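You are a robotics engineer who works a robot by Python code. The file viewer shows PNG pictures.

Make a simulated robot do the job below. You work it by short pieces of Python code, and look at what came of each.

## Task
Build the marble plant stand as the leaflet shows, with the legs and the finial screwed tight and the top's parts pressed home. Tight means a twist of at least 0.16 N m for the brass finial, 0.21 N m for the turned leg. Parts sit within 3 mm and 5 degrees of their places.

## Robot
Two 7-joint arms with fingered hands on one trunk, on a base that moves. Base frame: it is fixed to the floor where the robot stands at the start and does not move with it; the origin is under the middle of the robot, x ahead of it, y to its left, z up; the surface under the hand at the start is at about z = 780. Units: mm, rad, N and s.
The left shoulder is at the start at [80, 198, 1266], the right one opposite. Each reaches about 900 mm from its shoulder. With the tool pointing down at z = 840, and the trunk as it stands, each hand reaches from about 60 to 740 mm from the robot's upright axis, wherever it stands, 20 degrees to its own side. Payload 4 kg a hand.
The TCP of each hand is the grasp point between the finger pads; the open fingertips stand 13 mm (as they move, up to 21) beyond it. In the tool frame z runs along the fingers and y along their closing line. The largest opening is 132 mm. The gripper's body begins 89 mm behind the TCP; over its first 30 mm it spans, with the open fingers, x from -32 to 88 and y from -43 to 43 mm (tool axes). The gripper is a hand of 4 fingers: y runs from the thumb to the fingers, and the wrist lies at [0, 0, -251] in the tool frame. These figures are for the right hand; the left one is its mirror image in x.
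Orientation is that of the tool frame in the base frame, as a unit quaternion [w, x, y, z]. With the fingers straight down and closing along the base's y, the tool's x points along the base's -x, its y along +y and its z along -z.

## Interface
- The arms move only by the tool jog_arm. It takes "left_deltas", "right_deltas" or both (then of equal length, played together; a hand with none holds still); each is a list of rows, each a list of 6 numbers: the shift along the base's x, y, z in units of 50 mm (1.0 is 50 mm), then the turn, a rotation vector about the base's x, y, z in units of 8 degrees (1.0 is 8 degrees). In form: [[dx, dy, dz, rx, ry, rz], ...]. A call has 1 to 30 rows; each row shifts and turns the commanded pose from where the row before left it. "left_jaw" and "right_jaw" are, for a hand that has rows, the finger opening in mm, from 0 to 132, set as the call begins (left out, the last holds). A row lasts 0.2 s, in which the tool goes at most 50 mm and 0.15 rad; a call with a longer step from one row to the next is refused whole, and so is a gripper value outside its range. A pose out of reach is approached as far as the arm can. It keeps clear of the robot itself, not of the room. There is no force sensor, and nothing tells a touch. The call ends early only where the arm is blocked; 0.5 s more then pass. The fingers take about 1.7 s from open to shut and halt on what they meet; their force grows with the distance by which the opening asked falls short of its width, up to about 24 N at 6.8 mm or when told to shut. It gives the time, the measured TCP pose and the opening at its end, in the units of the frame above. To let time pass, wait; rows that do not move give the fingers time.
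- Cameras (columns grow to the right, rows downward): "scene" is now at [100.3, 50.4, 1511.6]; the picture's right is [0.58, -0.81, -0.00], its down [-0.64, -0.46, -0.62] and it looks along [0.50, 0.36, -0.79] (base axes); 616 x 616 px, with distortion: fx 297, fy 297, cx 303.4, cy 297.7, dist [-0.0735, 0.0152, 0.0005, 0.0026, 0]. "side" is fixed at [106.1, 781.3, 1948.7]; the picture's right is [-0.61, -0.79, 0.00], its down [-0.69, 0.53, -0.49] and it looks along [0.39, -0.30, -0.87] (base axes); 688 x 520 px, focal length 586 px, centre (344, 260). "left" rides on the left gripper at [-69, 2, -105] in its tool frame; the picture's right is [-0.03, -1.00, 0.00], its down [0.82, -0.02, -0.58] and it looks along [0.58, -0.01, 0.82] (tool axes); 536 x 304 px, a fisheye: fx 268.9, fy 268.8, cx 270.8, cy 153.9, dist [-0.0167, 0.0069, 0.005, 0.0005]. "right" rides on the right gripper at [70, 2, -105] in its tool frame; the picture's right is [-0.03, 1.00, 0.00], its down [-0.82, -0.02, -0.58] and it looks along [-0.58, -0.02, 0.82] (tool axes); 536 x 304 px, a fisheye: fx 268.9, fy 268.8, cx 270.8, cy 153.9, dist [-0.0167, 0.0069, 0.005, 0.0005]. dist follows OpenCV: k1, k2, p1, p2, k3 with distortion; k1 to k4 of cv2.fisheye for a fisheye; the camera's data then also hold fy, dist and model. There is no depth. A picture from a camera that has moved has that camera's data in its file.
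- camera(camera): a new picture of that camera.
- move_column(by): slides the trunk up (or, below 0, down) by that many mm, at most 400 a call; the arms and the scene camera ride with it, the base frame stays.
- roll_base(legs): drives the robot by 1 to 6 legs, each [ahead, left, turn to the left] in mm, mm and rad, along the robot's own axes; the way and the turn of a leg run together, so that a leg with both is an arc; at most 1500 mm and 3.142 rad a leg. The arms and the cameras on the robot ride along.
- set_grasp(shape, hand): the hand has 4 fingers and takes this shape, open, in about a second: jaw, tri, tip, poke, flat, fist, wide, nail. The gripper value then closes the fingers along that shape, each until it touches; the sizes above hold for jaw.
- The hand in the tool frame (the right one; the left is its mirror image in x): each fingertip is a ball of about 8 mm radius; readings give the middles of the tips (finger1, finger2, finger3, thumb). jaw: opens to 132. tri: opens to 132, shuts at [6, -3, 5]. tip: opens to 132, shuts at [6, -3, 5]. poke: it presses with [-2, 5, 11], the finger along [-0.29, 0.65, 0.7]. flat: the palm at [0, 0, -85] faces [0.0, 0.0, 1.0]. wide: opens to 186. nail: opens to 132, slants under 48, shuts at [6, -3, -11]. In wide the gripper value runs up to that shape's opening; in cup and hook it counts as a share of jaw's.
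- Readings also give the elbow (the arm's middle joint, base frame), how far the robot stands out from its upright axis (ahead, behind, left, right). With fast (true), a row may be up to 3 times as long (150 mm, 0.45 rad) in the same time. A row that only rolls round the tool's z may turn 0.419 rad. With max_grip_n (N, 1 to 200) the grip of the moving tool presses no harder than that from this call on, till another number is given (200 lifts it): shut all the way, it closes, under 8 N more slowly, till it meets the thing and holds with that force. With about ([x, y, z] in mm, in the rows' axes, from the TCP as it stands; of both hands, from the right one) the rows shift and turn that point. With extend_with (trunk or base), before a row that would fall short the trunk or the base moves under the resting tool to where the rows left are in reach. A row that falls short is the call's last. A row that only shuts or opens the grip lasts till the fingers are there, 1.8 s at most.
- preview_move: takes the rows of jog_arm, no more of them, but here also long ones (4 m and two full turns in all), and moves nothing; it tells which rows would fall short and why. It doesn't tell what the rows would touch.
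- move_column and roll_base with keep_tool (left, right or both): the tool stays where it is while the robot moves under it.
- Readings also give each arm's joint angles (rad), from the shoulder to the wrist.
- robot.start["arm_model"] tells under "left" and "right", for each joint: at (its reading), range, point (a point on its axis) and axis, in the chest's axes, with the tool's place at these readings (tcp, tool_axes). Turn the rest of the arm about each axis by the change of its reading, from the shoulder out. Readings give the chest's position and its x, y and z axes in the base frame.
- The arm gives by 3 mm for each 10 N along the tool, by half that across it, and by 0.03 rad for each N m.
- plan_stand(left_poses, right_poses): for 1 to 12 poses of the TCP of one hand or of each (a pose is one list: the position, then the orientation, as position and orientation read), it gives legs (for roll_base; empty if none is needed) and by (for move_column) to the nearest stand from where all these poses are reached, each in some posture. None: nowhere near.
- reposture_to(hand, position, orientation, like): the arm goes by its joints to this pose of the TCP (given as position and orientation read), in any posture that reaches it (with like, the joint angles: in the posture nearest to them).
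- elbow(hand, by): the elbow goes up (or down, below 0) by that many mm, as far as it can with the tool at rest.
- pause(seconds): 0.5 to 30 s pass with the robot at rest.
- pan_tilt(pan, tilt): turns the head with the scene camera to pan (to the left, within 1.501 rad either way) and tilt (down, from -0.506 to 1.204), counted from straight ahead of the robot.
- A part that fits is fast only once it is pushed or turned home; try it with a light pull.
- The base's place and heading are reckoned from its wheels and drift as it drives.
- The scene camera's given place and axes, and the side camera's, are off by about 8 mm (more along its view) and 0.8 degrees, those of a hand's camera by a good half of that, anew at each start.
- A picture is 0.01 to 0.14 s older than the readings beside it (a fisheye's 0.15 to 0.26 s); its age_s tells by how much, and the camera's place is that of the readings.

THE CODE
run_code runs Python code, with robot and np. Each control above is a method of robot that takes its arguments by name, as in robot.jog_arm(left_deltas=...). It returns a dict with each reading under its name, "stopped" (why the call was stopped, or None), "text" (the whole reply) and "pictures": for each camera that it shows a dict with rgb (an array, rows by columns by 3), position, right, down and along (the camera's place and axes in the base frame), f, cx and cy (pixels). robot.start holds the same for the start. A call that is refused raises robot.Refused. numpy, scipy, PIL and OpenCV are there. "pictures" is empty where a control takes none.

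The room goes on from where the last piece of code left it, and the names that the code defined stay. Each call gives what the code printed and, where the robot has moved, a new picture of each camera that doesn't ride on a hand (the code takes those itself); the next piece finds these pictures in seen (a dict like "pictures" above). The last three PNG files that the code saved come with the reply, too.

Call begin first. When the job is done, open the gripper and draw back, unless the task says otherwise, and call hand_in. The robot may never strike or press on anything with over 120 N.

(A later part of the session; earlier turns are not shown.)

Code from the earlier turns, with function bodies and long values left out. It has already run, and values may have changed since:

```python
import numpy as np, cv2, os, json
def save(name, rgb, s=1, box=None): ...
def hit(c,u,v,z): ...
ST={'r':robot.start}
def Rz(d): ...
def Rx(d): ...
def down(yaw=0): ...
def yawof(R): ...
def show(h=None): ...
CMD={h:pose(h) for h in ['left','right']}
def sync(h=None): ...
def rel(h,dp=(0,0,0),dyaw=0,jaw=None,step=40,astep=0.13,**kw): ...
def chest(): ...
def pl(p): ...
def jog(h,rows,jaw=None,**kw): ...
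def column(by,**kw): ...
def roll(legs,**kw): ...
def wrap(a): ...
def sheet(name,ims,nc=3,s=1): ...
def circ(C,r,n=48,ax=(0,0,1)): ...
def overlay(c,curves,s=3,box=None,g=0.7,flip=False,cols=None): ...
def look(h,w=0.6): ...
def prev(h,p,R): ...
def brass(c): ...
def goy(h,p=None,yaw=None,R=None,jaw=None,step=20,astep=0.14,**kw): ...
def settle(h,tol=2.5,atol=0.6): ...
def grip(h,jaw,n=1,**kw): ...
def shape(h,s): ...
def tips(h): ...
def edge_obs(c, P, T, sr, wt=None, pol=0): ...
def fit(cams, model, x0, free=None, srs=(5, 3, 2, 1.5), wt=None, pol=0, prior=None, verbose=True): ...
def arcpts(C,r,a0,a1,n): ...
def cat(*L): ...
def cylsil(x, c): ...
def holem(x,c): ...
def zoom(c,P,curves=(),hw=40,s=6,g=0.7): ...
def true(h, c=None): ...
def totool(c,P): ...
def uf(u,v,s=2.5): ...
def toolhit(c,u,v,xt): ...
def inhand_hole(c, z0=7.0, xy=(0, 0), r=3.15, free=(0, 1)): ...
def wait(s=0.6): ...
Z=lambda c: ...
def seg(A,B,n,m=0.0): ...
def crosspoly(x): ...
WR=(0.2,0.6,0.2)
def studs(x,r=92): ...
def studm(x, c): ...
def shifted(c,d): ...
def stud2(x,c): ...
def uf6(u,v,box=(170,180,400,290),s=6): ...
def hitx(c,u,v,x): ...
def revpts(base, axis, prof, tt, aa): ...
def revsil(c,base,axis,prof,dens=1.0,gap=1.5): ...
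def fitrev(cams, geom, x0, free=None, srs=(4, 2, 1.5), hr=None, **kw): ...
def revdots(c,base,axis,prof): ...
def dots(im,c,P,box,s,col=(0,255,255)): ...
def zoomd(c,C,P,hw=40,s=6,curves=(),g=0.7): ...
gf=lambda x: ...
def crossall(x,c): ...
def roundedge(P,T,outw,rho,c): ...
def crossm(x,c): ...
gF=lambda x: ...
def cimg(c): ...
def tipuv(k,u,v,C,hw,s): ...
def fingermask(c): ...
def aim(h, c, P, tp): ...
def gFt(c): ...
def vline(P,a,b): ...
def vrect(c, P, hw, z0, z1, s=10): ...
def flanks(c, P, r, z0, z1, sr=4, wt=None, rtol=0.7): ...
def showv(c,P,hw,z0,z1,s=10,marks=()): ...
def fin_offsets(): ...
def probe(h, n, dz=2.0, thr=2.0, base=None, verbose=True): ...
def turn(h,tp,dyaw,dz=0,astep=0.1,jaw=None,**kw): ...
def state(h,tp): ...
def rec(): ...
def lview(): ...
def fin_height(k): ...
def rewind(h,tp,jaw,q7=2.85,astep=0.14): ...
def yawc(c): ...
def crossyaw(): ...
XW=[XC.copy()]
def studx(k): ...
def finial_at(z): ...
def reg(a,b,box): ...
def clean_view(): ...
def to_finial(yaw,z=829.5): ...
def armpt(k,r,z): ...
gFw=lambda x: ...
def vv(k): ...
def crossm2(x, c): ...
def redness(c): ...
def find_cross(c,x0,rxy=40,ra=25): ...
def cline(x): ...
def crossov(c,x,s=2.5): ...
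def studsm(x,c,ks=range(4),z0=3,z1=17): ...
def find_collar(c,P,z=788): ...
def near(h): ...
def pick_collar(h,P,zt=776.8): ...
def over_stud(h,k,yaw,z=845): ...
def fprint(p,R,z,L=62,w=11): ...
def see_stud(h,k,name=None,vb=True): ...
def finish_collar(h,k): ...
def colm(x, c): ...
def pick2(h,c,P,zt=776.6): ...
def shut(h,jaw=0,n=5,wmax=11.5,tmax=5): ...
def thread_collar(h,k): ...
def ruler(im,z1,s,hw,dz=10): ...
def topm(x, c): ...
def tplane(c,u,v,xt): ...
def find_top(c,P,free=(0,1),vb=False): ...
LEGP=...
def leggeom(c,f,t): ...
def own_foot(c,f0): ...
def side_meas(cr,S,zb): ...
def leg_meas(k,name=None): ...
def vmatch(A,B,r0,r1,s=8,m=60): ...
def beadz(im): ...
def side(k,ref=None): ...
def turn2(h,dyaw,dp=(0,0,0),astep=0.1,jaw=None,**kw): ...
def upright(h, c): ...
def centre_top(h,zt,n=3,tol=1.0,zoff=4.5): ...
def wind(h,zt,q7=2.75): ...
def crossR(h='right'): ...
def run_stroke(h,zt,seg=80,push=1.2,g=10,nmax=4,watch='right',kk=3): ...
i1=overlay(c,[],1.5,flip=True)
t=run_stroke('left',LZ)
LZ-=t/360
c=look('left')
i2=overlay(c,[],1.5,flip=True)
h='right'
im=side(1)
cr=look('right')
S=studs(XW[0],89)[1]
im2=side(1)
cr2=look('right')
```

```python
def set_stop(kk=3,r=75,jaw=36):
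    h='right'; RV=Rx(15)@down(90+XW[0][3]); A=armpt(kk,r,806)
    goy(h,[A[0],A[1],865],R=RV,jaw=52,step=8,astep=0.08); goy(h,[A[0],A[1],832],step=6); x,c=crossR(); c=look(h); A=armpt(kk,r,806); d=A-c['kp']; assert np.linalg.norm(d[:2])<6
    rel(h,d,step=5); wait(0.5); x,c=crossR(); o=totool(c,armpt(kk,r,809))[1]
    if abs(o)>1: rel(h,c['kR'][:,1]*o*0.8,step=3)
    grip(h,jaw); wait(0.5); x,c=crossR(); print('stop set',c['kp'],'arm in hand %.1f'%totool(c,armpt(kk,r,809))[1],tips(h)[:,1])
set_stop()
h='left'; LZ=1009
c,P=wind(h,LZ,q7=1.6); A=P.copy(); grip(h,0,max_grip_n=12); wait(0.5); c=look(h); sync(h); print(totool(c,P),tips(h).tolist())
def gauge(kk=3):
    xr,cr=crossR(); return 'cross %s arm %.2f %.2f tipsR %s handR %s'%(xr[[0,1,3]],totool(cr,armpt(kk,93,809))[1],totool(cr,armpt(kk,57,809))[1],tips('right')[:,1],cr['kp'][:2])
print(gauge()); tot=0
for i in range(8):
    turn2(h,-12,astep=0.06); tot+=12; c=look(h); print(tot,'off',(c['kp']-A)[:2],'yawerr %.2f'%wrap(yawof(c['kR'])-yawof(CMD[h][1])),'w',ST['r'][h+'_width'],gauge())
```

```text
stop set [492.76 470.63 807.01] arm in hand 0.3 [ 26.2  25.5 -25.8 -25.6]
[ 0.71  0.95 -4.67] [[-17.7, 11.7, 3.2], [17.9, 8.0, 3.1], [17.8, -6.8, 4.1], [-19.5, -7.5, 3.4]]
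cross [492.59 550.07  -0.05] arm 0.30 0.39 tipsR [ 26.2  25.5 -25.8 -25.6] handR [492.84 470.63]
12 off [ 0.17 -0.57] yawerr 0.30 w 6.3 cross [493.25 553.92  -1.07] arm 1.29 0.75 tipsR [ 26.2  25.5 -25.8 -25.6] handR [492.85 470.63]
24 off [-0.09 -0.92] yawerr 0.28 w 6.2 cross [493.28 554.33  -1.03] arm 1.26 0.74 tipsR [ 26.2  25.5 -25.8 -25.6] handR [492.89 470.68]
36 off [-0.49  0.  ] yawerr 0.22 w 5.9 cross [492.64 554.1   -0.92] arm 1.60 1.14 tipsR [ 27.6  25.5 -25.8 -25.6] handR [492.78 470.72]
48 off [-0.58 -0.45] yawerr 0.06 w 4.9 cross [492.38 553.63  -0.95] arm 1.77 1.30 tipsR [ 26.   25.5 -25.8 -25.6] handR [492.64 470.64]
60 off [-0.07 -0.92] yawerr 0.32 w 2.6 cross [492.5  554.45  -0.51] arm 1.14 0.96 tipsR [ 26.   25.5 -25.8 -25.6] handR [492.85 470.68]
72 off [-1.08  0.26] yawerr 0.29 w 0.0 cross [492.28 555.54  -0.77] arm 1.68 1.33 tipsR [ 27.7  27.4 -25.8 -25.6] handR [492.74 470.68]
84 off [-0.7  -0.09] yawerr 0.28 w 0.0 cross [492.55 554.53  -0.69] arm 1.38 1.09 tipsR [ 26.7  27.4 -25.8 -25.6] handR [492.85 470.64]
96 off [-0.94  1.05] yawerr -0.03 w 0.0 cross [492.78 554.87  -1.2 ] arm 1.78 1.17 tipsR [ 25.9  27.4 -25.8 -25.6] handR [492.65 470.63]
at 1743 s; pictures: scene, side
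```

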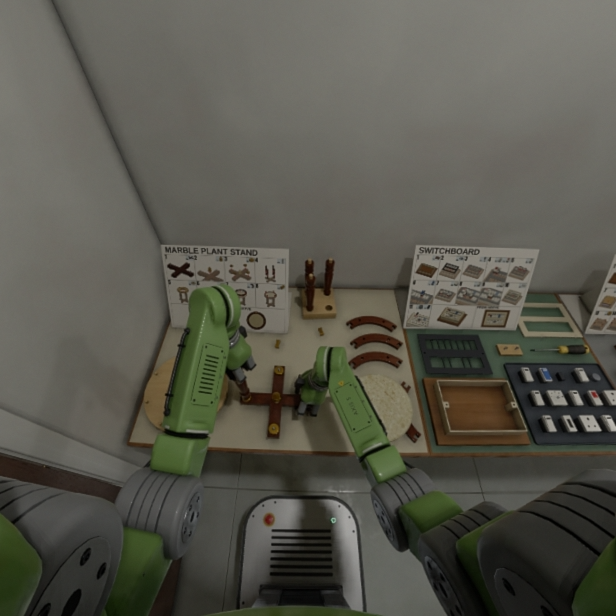

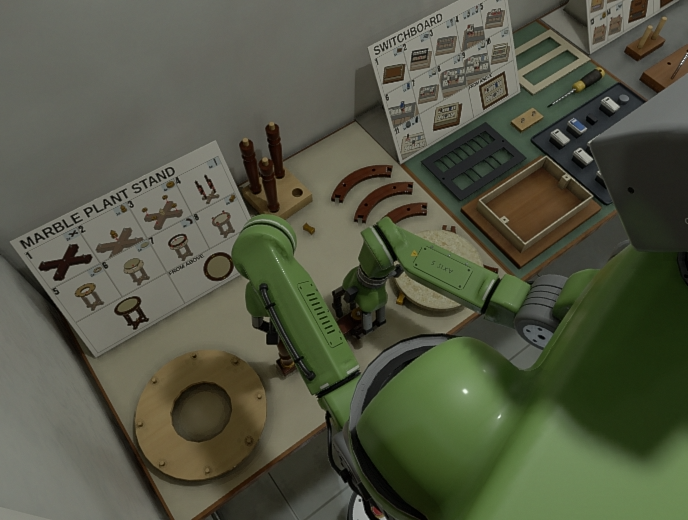

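```python
h='left'; grip(h,0,max_grip_n=200); wait(0.5); c=look(h); sync(h); z0=c['kp'][2]; e0=z0-CMD[h][0][2]
def toptool(c,z=-4): return totool(c,find_top(c,c['kp']-[0,0,z],(0,1,2)))
print('start',c['kp'],tips(h).tolist(),toptool(c)); ims=[zoom(c,c['kp'],hw=60,s=4)]
for i in range(6):
    rel(h,[0,0,-2.0]); c=look(h); print('cmd -%d'%(2*i+2),'dz %.1f'%(c['kp'][2]-z0),'xy',c['kp'][:2],'w',ST['r'][h+'_width'],'tips z',tips(h)[:,2],'y',tips(h)[:,1])
    if i in (2,5): ims.append(zoom(c,c['kp'],hw=60,s=4))
    if z0-c['kp'][2]>5: break
wait(2); c=look(h); print('after 2 s dz %.1f'%(c['kp'][2]-z0)); ims.append(zoom(c,c['kp'],hw=60,s=4))
rel(h,[0,0,c['kp'][2]-CMD[h][0][2]-e0],step=3); c=look(h); print('released dz %.1f'%(c['kp'][2]-z0),tips(h).tolist()); ims.append(zoom(c,c['kp'],hw=60,s=4)); sheet('a.png',ims,3)
```

```text
start [ 491.2   632.98 1004.42] [[-18.5, 9.5, 5.4], [18.5, -1.0, 0.5], [18.3, -8.5, 6.9], [-20.6, 2.6, 1.6]] [ 3.16  3.88 -6.64]
cmd -2 dz 0.8 xy [491.5  633.31] w 0.0 tips z [5.4 0.5 6.9 0.8] y [ 9.5 -1.  -8.5  3.3]
cmd -4 dz -0.5 xy [491.8  632.79] w 0.0 tips z [5.4 0.5 6.9 0.8] y [ 9.5 -1.  -8.5  3.3]
cmd -6 dz -0.8 xy [491.84 632.76] w 0.0 tips z [5.4 0.5 6.9 0.8] y [ 9.5 -1.  -8.5  3.3]
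cmd -8 dz -1.1 xy [491.72 632.09] w 0.0 tips z [5.4 0.5 6.9 1.3] y [ 9.5 -1.  -8.5  3. ]
cmd -10 dz -3.5 xy [491.69 632.27] w 0.0 tips z [5.4 0.5 6.9 1.3] y [ 9.5 -1.  -8.5  3. ]
cmd -12 dz -3.5 xy [492.18 631.99] w 0.0 tips z [5.4 0.5 6.9 0.3] y [ 9.5 -1.  -8.5  4. ]
after 2 s dz -3.5
released dz -3.3 [[-18.5, 9.5, 5.4], [18.5, -1.0, 0.5], [18.3, -8.5, 6.9], [-22.6, 3.0, 1.2]]
at 1755 s; pictures: scene, side, a.png
```

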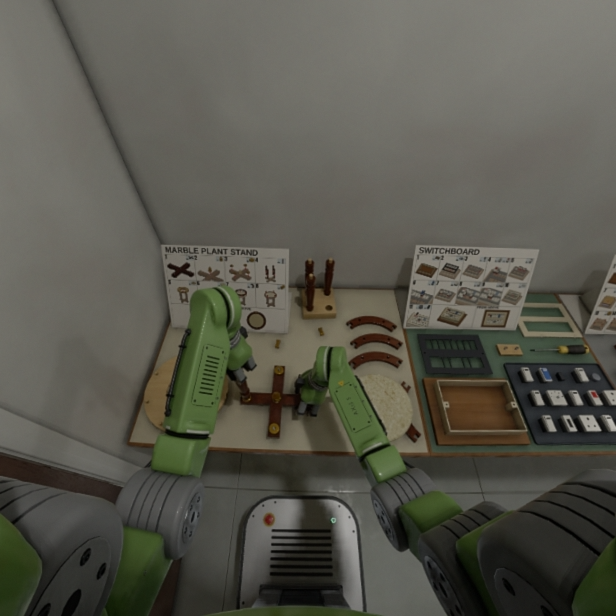

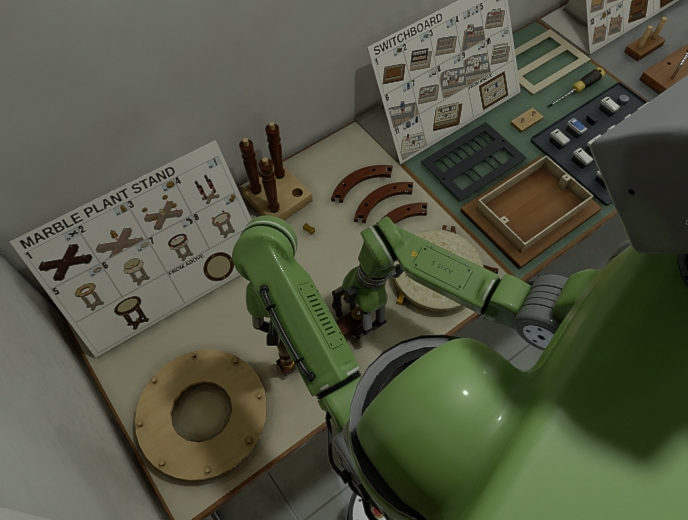

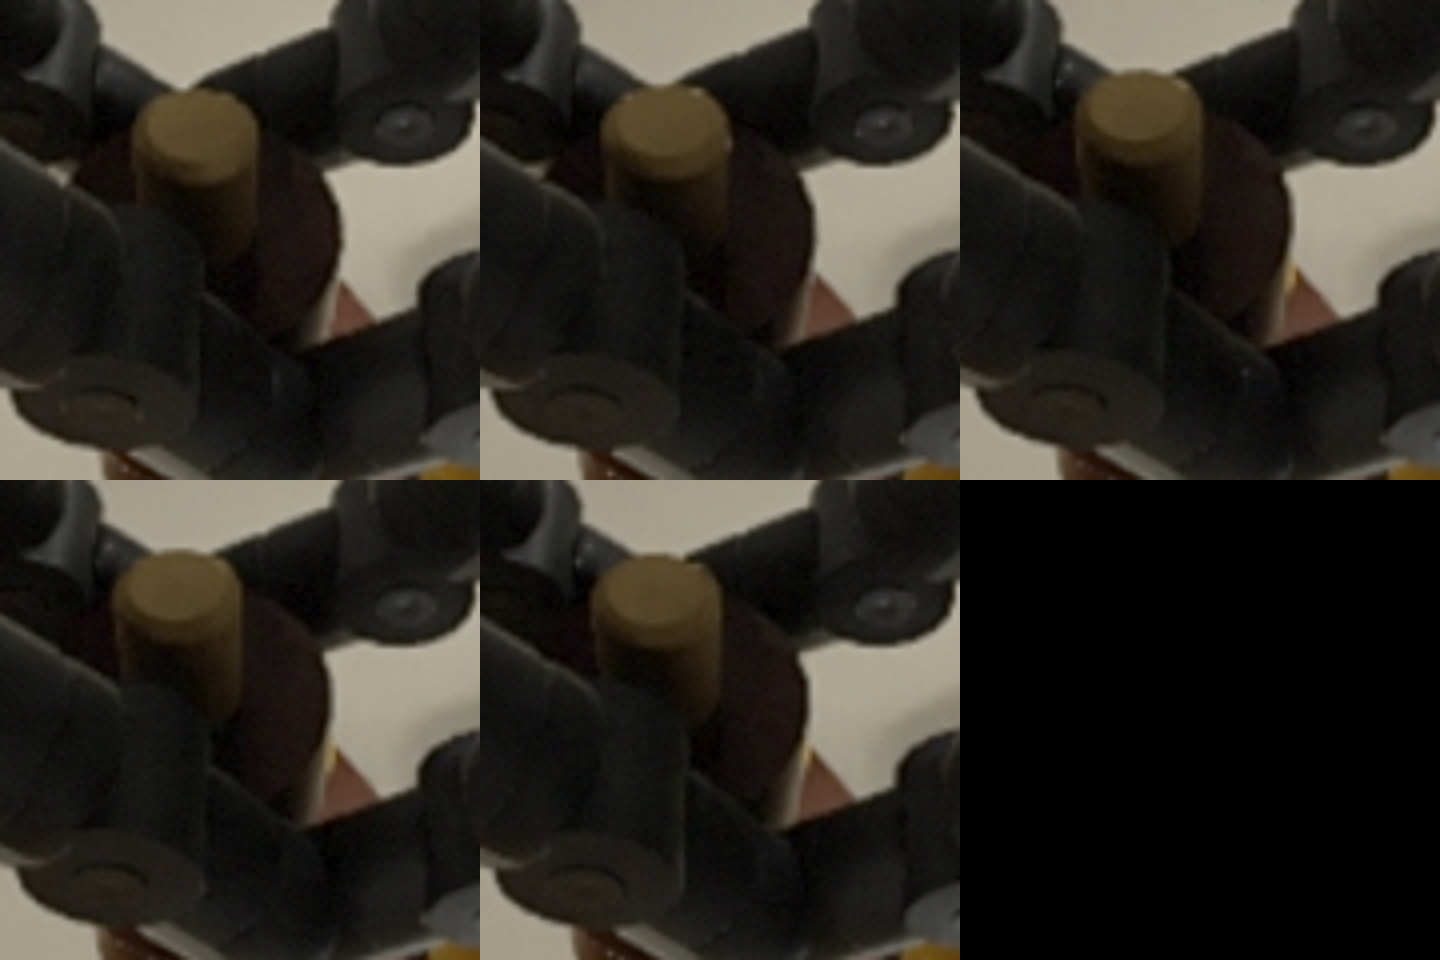

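```python
def tighten(h,zt,n=2,a=36,gauge=None,g=200):
    for j in range(n):
        grip(h,38); sync(h)
        if j: turn2(h,a,astep=0.12)
        c,P=centre_top(h,zt); grip(h,0,max_grip_n=g); wait(0.5); c=look(h); sync(h); print('fresh',totool(c,P),tips(h)[:,1],gauge() if gauge else '')
        for i in range(2):
            turn2(h,-a/2,astep=0.06); c=look(h); print(' turned',(i+1)*a/2,'yawerr %.2f'%wrap(yawof(c['kR'])-yawof(CMD[h][1])),'w',ST['r'][h+'_width'],tips(h)[:,1],gauge() if gauge else '')
    grip(h,38); sync(h)
tighten('left',1009,gauge=gauge)
h='left'; c,P=centre_top(h,1009,1); rel(h,[0,0,32],step=6); c=look(h); Pt=find_top(c,P,(0,1,2)); print('leg top',Pt,'stud',studs(XW[0],89)[1])
h='right'; sync(h); grip(h,60); rel(h,[0,0,45],step=6); goy(h,[495,490,875],step=8); grip(h,132); im=side(1); save('a.png',im)
```

```text
fresh [ 1.47  2.66 -0.82] [ -0.4  -2.5 -10.8 -10.6] cross [494.95 559.2   -2.94] arm 1.38 -0.39 tipsR [ 26.7  25.7 -25.8 -25.6] handR [491.56 471.34]
 turned 18.0 yawerr 0.60 w 8.6 [  0.1  -3.8 -13.1  -8.1] cross [493.66 564.33  -0.55] arm -1.01 -1.26 tipsR [ 26.7  25.7 -25.8 -25.6] handR [491.77 471.32]
 turned 36.0 yawerr 0.51 w 8.5 [  0.1  -3.8 -12.4  -8.9] cross [492.17 574.66   0.16] arm -0.82 -0.63 tipsR [ 25.7  25.7 -25.8 -25.6] handR [491.58 471.17]
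fresh [-0.74  1.04 -5.5 ] [ 5.5  5.9 -3.5 -3.8] cross [494.27 569.95  -1.36] arm 0.23 -0.52 tipsR [ 26.4  25.7 -25.8 -25.6] handR [492.29 471.04]
 turned 18.0 yawerr 0.06 w 0.1 [ 5.5  5.9 -3.5 -3.8] cross [494.37 562.27  -1.64] arm 0.48 -0.45 tipsR [ 26.4  25.7 -25.8 -25.6] handR [492.19 471.04]
 turned 36.0 yawerr -0.06 w 0.1 [ 5.5  5.9 -3.5 -3.8] cross [496.98 562.95  -3.98] arm 1.75 -0.65 tipsR [ 26.4  25.7 -25.8 -25.6] handR [492.28 471.04]
leg top [ 491.78  634.51 1023.54] stud [503.15 651.73 809.  ]
cross [499.65 562.49  -5.3 ] bead,foot (np.float64(853.9), np.float64(821.19))
at 1789 s; pictures: scene, side, a.png
```

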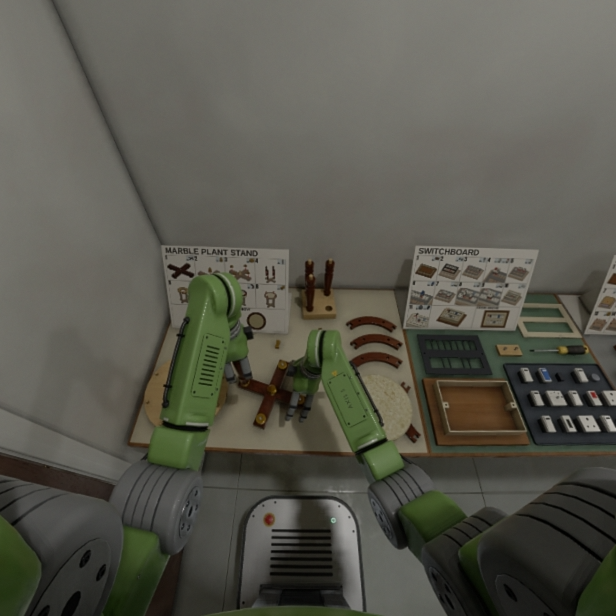

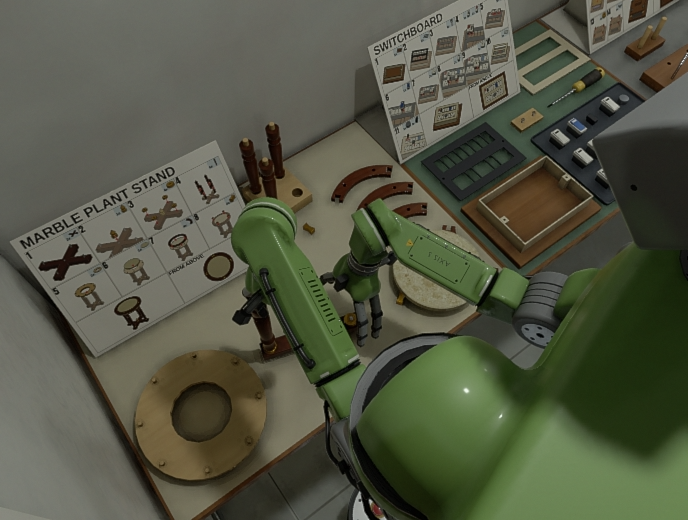

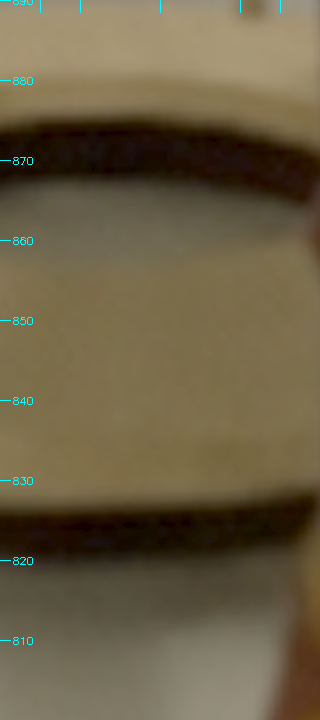

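```python
cr=look('right'); cl=look('left'); show()
x=find_cross(cr,[510,555,809,-20,108.83,16.97,20]); XW[0]=x
sheet('a.png',[crossov(cr,x),crossov(cl,x)],1); print(studs(x,89))
```

```text
left [ 495.   627.4 1035.3] yaw 107.6 z [-0.003, 0.002, -1.0] w 37.4 jaw q [-0.14, -0.61, 1.52, 1.01, 2.17, 2.48, -0.55]
right [494.5 492.  876. ] yaw 89.7 z [0.002, 0.259, -0.966] w 130.6 jaw q [-0.4, -0.05, 0.34, 1.43, 2.74, 1.96, -0.2]
base [58.8, 466.9, 0.021] chest [63.5, 467.7, 1428.1] t 1790.2 out [518.0, 275.0, 275.0, 286.0]
fit [515.29 567.09 809.   -17.15 108.83  16.97  20.  ] n 60 med px 0.25
[array([600.34, 540.84, 809.  ]), array([541.54, 652.13, 809.  ]), array([430.25, 593.33, 809.  ]), array([489.05, 482.04, 809.  ])]
at 1790 s; pictures: scene, side, a.png
```

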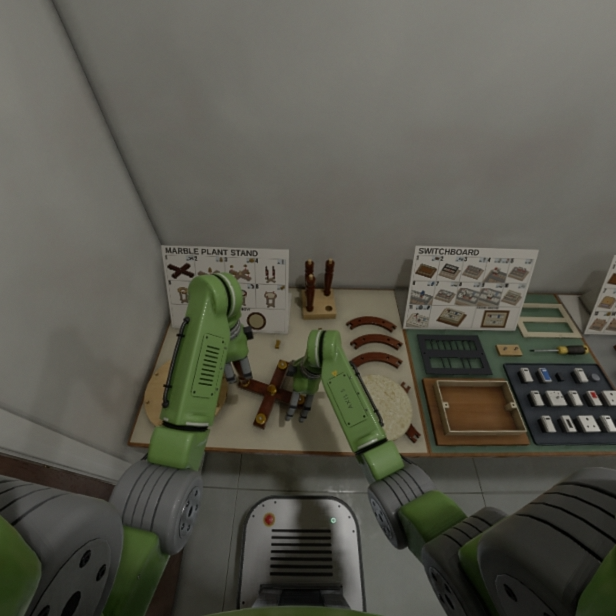

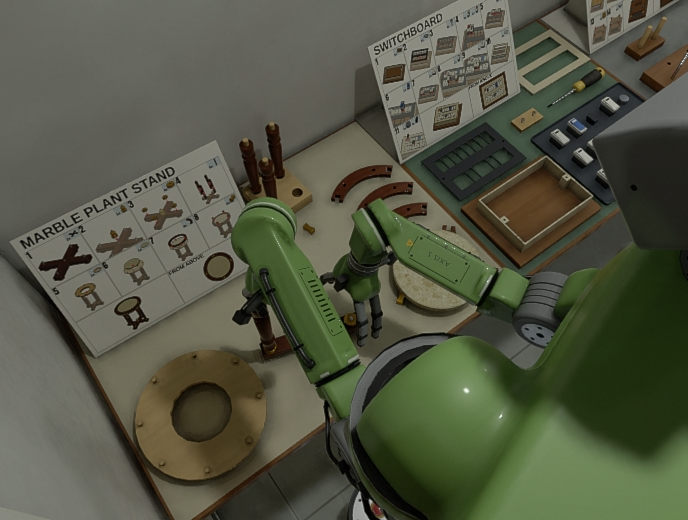

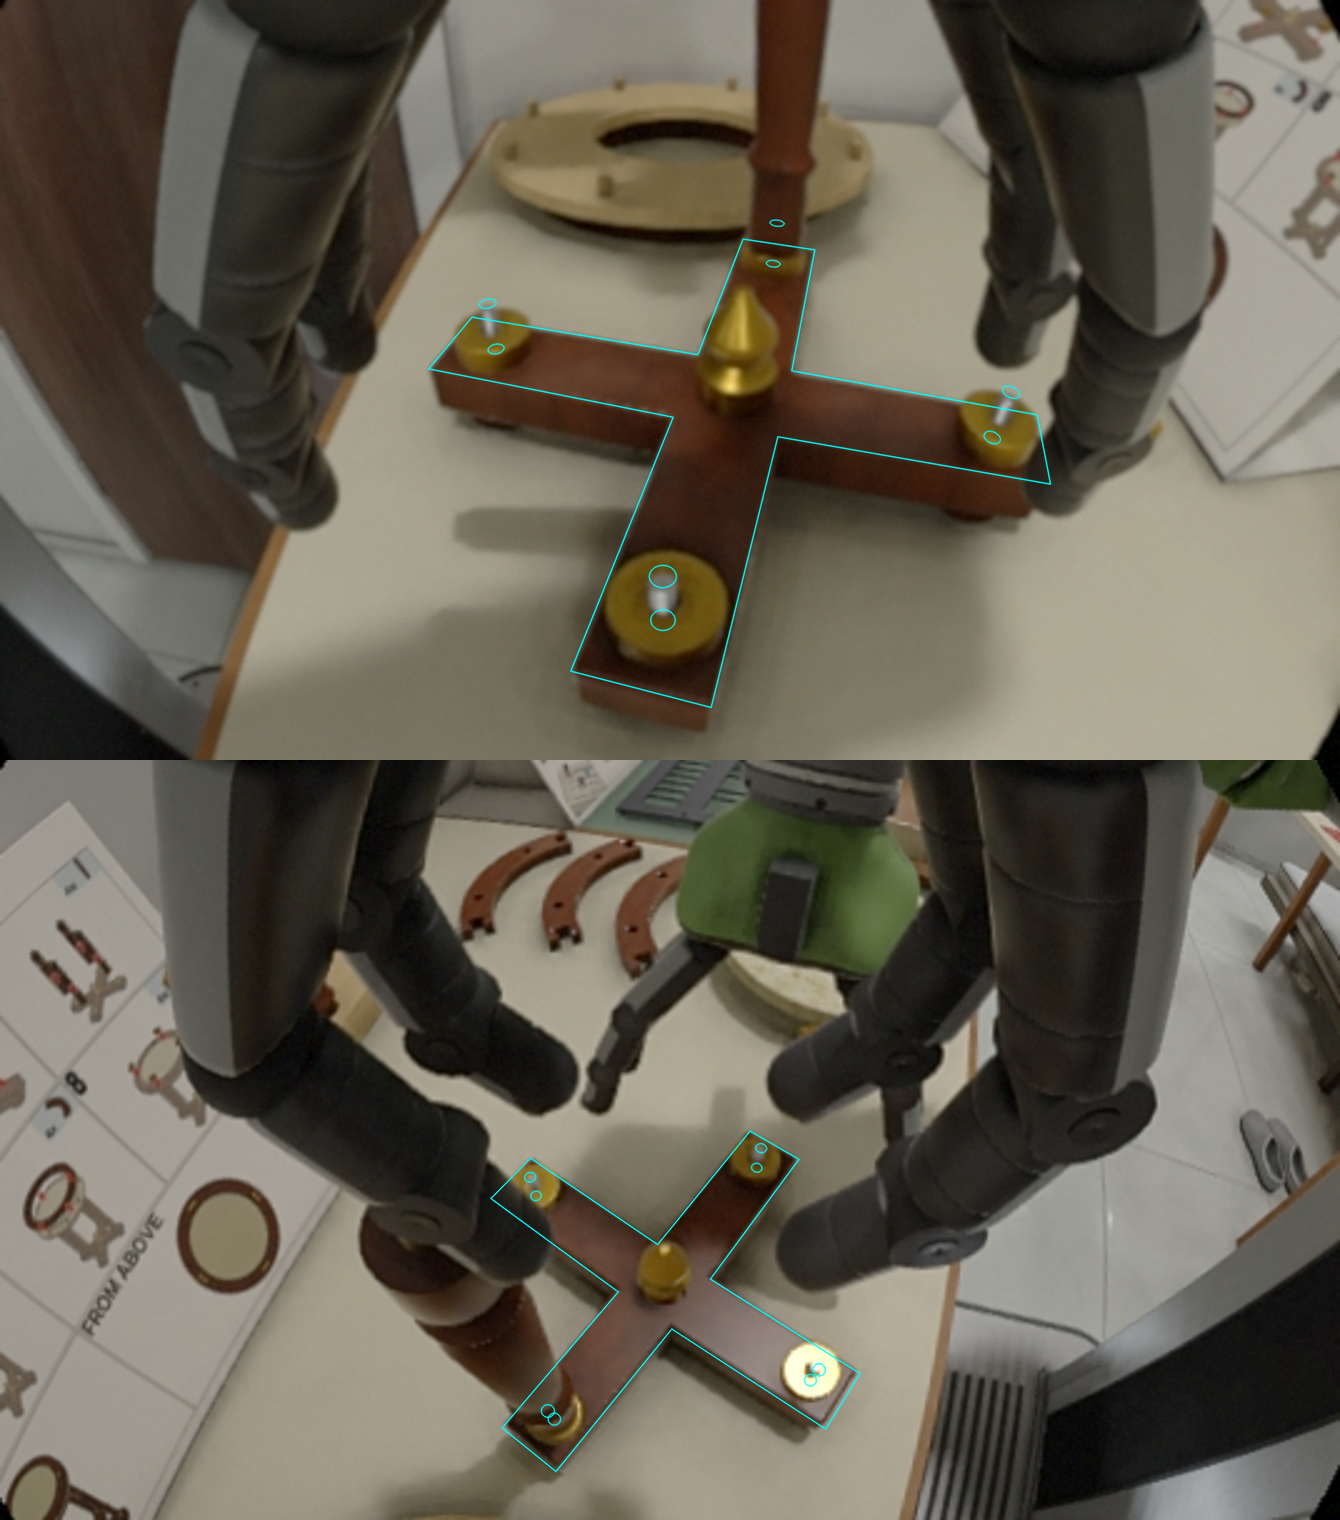

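```python
sync(); goy('left',[495,627,1052],step=6); goy('left',[590,560,1052],180,jaw=40,step=12)
goy('right',[495,420,930],90,step=10,astep=0.08); goy('right',[510,175,1000],60,step=18)
def base_to(x,y,hd=0.0):
    b=ST['r']['robot x, y, heading']; d=Rz(-np.degrees(b[2]))@[x-b[0],y-b[1],0]
    r=roll([[float(d[0]),float(d[1]),float(hd-b[2])]]); print('base',ST['r']['robot x, y, heading'],r.get('stopped'))
base_to(210,300); column(1400-chest()[0][2])
h='left'; goy(h,[775,450,1022],180,step=12); settle(h); cD=look(h); show()
P=find_top(cD,[831,454,976.6],vb=True); save('a.png',overlay(cD,[circ(P,15)],2.5,flip=True))
```

```text
base [209.5, 291.6, 0.001] None
left [ 776.   449.5 1020.4] yaw 179.8 z [0.006, 0.002, -1.0] w 39.7 jaw q [-0.09, 0.12, 0.98, 0.86, 2.12, 2.55, 0.63]
right [654.6  -7.4 967. ] yaw 58.8 z [-0.004, 0.003, -1.0] w 130.6 jaw q [0.29, -0.26, 0.87, 1.39, 2.02, 2.67, -0.86]
base [209.3, 291.7, 0.001] chest [214.5, 295.8, 1403.3] t 1807.1 out [623.0, 275.0, 275.0, 389.0]
fit [825.3  454.76 976.6   15.    14.6    5.6 ] n 54 med px 0.14
at 1807 s; pictures: scene, side, a.png
```

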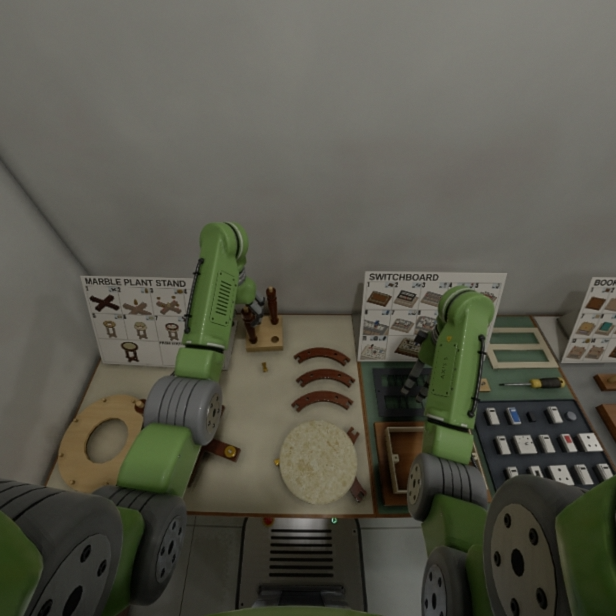

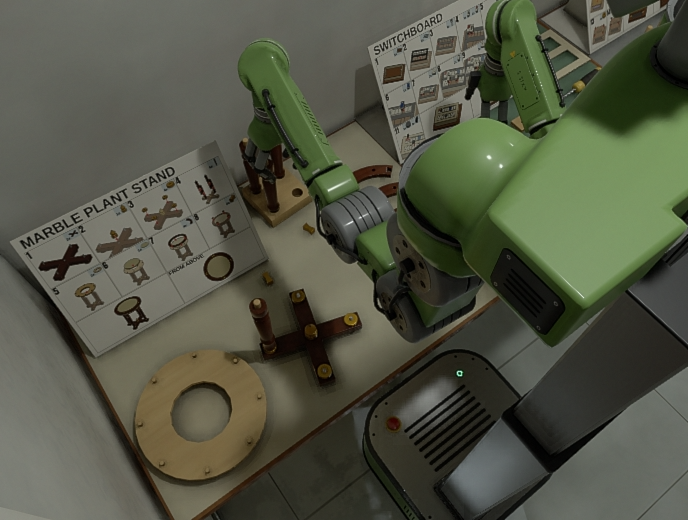

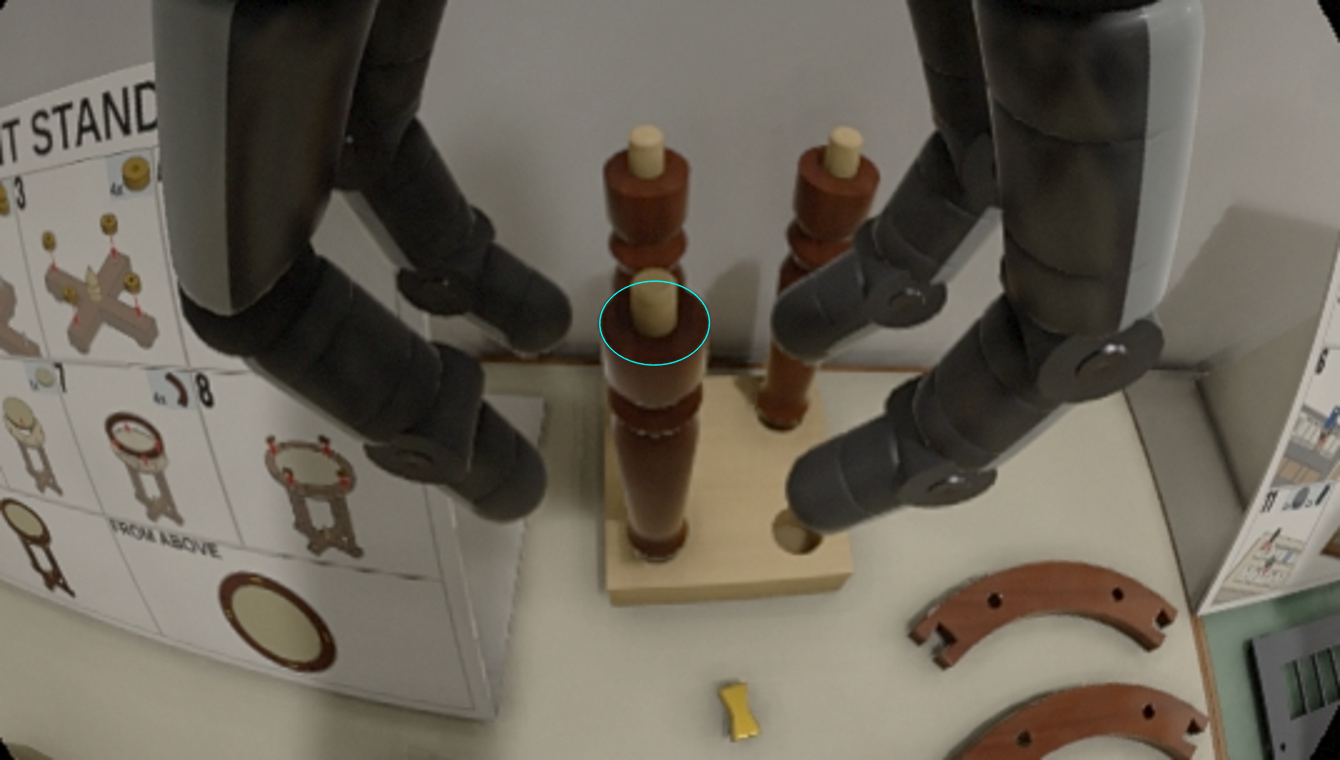

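```python
def pick_leg(P):
    h='left'; goy(h,[P[0],P[1],1016],jaw=30,step=8); c=look(h); P=find_top(c,P); d=aim(h,c,P,[0,0,0]); print(P,d); assert np.linalg.norm(d[:2])<6
    ims=[overlay(c,[circ(P,15)],1.5,flip=True)]
    rel(h,[d[0],d[1],995-c['kp'][2]],step=5); c=look(h); P=find_top(c,P); d=aim(h,c,P,[0,0,0]); print(P,d); assert np.linalg.norm(d[:2])<3.5
    rel(h,[d[0]*.7,d[1]*.7,971-c['kp'][2]],step=5); c=look(h); P=find_top(c,P); d=aim(h,c,P,[0,0,0]); print(P,totool(c,P))
    if np.linalg.norm(d[:2])>1.3: rel(h,[d[0]*.7,d[1]*.7,0]); c=look(h); P=find_top(c,P); print(P,totool(c,P))
    ims.append(overlay(c,[circ(P,15)],1.5,flip=True))
    grip(h,0,max_grip_n=10); wait(1.0); print(ST['r'][h+'_width'],tips(h).tolist())
    rel(h,[0,0,12],step=3); rel(h,[0,0,28],step=4); c=look(h); P=find_top(c,c['kp']+[0,0,4],(0,1,2)); print('held top',totool(c,P),ST['r'][h+'_width'],c['kp'])
    ims.append(overlay(c,[circ(P,15)],1.5,flip=True)); sheet('a.png',ims,2)
    return totool(c,P)
print(hit(cD,*uf(495,720),780))
LTOP=pick_leg(P)
```

```text
[736.53 532.83 780.  ]
[826.47 454.57 976.6 ] [ -0.91   0.18 -39.29]
[825.89 453.42 976.6 ] [  0.55  -0.38 -18.84]
[825.21 454.35 976.6 ] [-0.5  -0.44 -7.52]
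6.5 [[-17.7, 4.9, 4.2], [18.3, 9.9, 4.2], [18.3, -12.1, 5.1], [-18.8, -8.6, 4.6]]
held top [ 0.3  -1.16 -6.12] 6.1 [ 826.2   453.64 1008.57]
at 1820 s; pictures: scene, side, a.png
```

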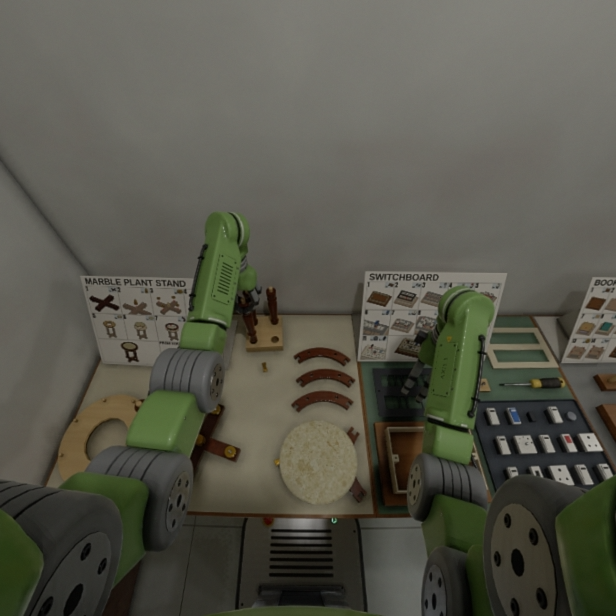

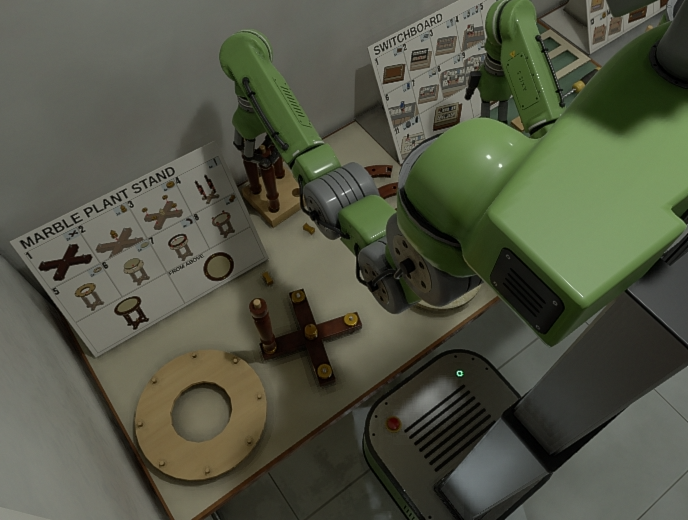

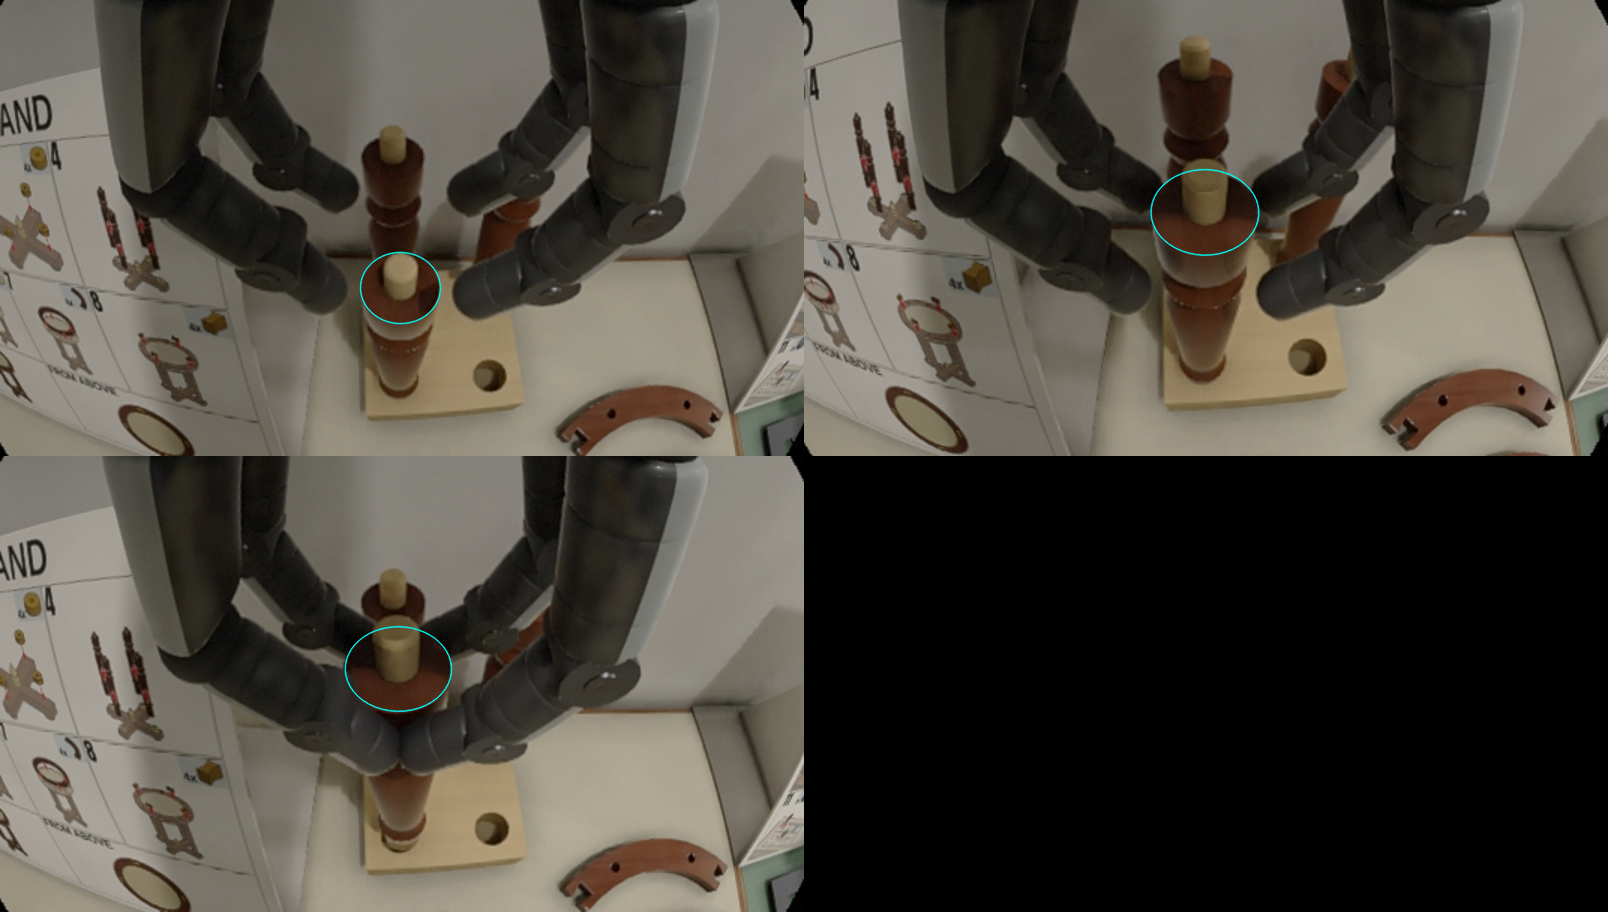

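```python
h='left'
rel(h,[-60,-40,5],step=8); column(1430-chest()[0][2]); goy(h,[735,310,1042],step=8); show(h)
base_to(0,450); show()
RV=Rx(15)@down(90)
goy(h,[440,480,1042],180,step=8); goy(h,[430,590,1042],180,step=8)
goy('right',[440,330,950],90,step=15); goy('right',[436,420,905],R=Rx(8)@down(90),step=12,astep=0.08); goy('right',[436,470,875],R=RV,step=8,astep=0.06)
cr=look('right'); cl=look('left'); x=find_cross(cr,XW[0]); XW[0]=x; xl=fit([cl],crossm2,x,free=[0,1,3],srs=(4,3,2,1.5),wt=WR)
sheet('a.png',[crossov(cr,x),crossov(cl,xl)],1)
```

```text
left [ 735.2  311.6 1042.9] yaw 179.8 z [0.0, 0.002, -1.0] w 5.6 jaw q [-0.39, 0.12, 0.93, 0.93, 2.06, 2.61, 0.88]
base [0.7, 456.7, -0.002] None
left [ 521.6  481.  1045.5] yaw 179.8 z [0.002, -0.002, -1.0] w 5.6 jaw q [-0.39, 0.13, 0.92, 0.93, 2.07, 2.61, 0.88]
right [441.2 162.6 995.4] yaw 58.8 z [0.003, -0.001, -1.0] w 130.6 jaw q [0.28, -0.26, 0.89, 1.38, 2.01, 2.68, -0.88]
base [0.7, 456.7, -0.002] chest [-1.7, 467.5, 1425.0] t 1828.1 out [580.0, 275.0, 292.0, 385.0]
fit [513.6  566.74 809.   -16.96 108.83  16.97  20.  ] n 51 med px 0.24
fit [514.62 567.68 809.   -16.49 108.83  16.97  20.  ] n 26 med px 0.15
at 1843 s; pictures: scene, side, a.png
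```

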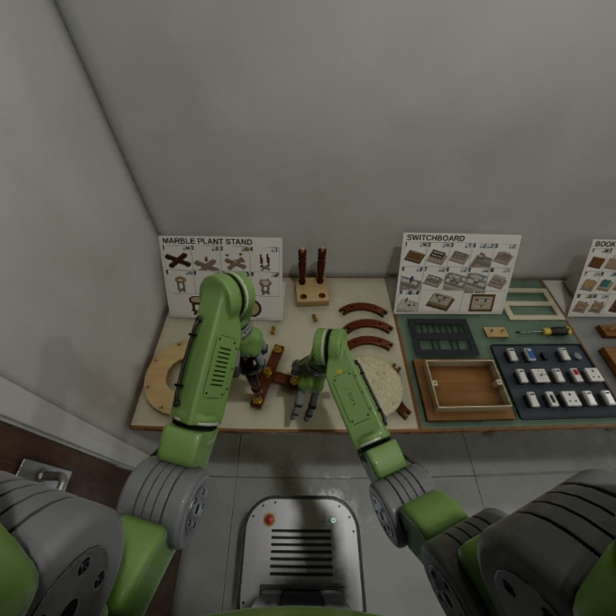

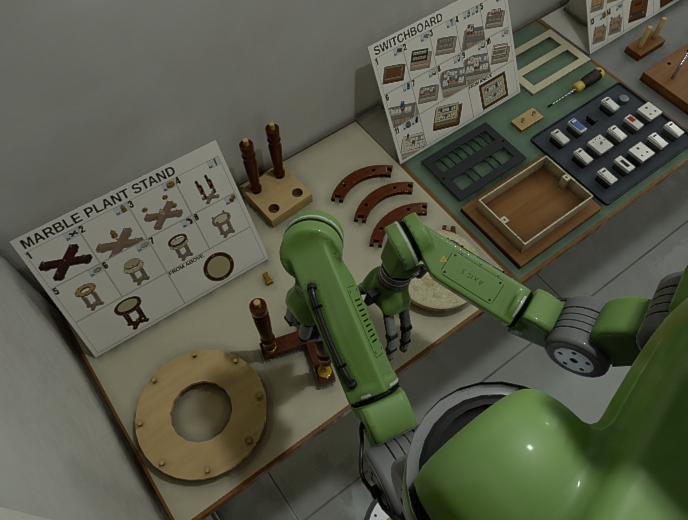

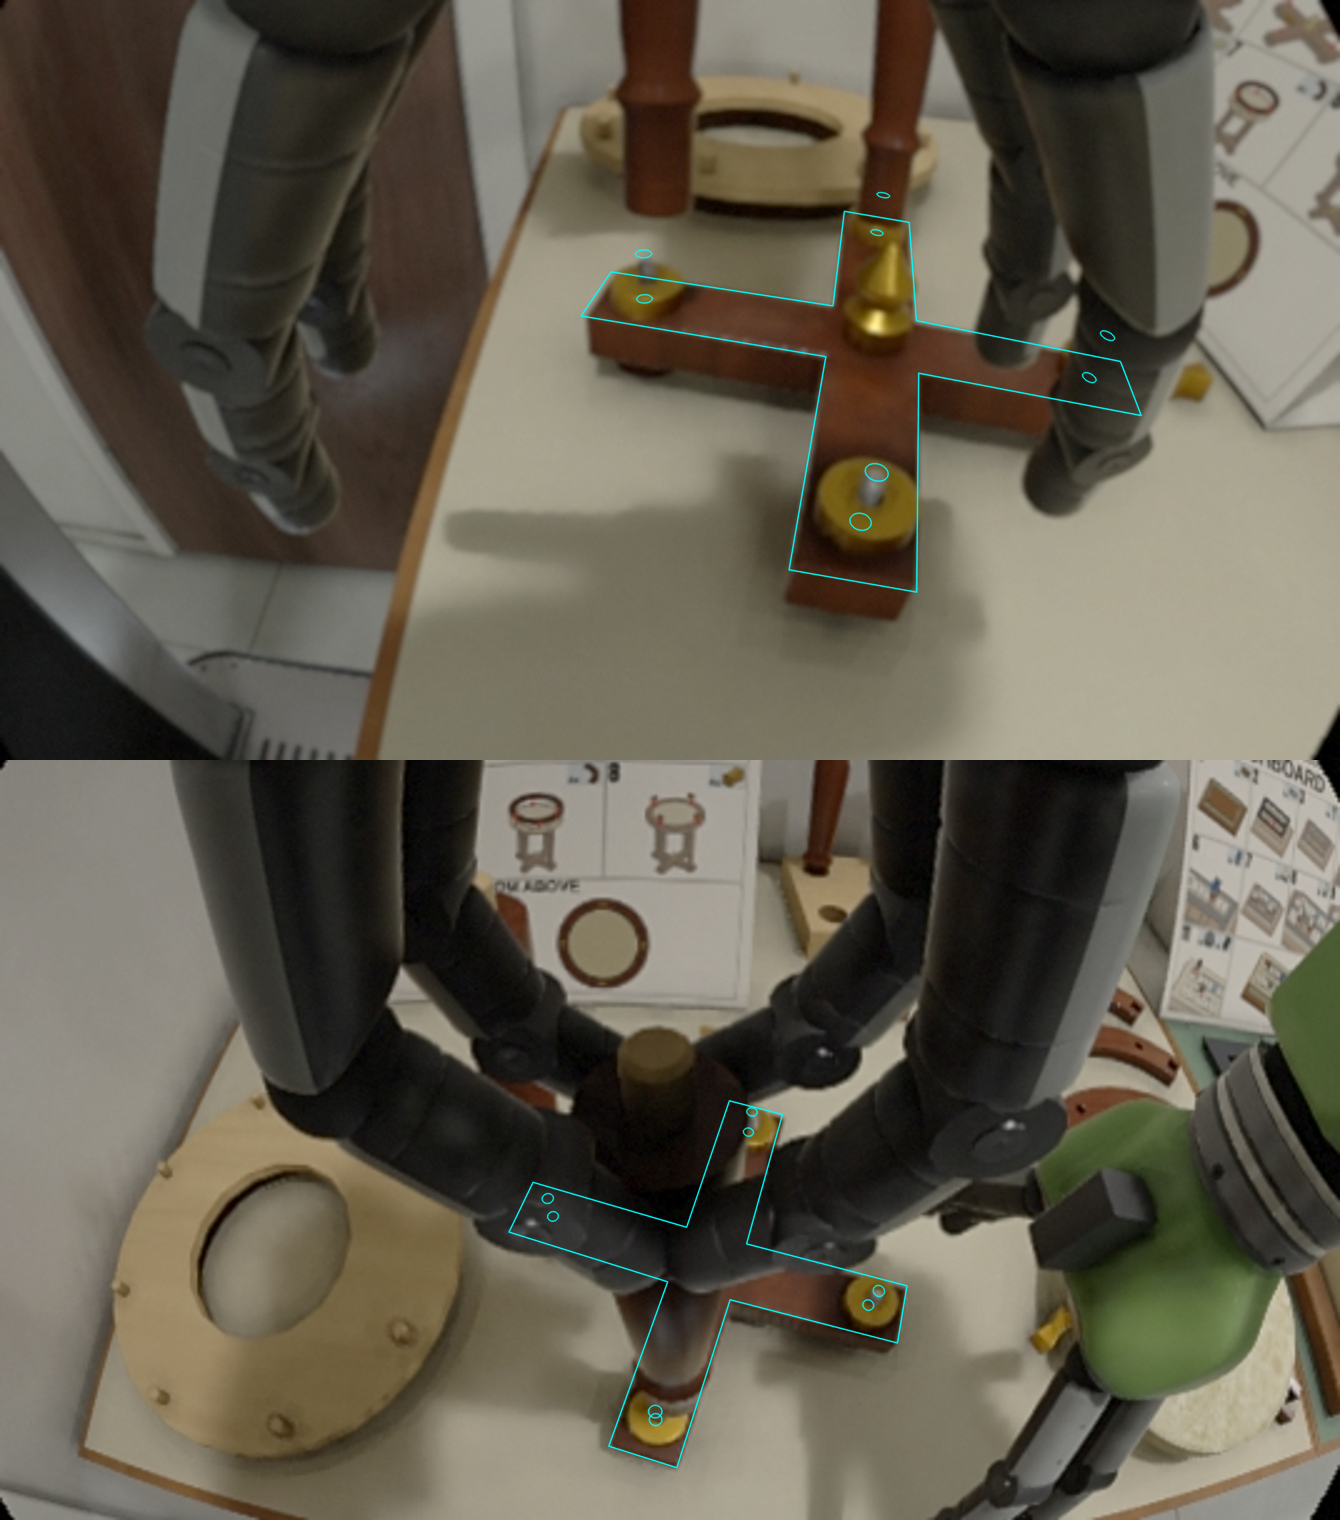

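```python
print(fit([cr],crossm2,XW[0],free=[0,1,2,3],srs=(4,3,2,1.5),wt=WR)); show()
LF=own_foot(cl,np.array([0,0,190+LTOP[2]])); print(LF,leggeom(cl,LF,LTOP)[0],studs(xl,89)[2])
d,zb,lag,im=leg_meas(2,'a.png'); S=studs(XW[0],89)[2]
B,ax,_=leggeom(cl,LF,LTOP)
save('c.png',ruler(showv(cr,S,30,795,900,8),900,8,30)); sheet('b.png',[zoom(cl,B,hw=35,s=9),zoomd(cl,B,revdots(cl,B,ax,LEGP),hw=35,s=9)],2)
```

```text
fit [514.78 569.3  807.24 -16.91 108.83  16.97  20.  ] n 55 med px 0.15
[514.78 569.3  807.24 -16.91 108.83  16.97  20.  ]
left [ 435.   589.  1039.5] yaw 179.8 z [-0.002, 0.0, -1.0] w 5.5 jaw q [-0.2, -0.54, 1.4, 1.12, 2.06, 2.62, 0.68]
right [439.  465.7 871.7] yaw 90.2 z [-0.005, 0.262, -0.965] w 130.6 jaw q [-0.36, -0.05, 0.34, 1.42, 2.74, 1.97, -0.26]
base [1.1, 456.6, -0.002] chest [3.9, 461.3, 1428.7] t 1843.4 out [520.0, 275.0, 278.0, 285.0]
[ -1.78   2.63 183.88] [433.36 586.48 855.2 ] [429.28 592.94 809.  ]
foot-stud [ 5.62 -6.49] own [ 4.26 -6.49] r 11.6 zb 855.2 lag [ 5.66 -1.34 -2.92] cross [513.66 566.86 -16.97]
at 1844 s; pictures: scene, side, a.png, c.png, b.png
```

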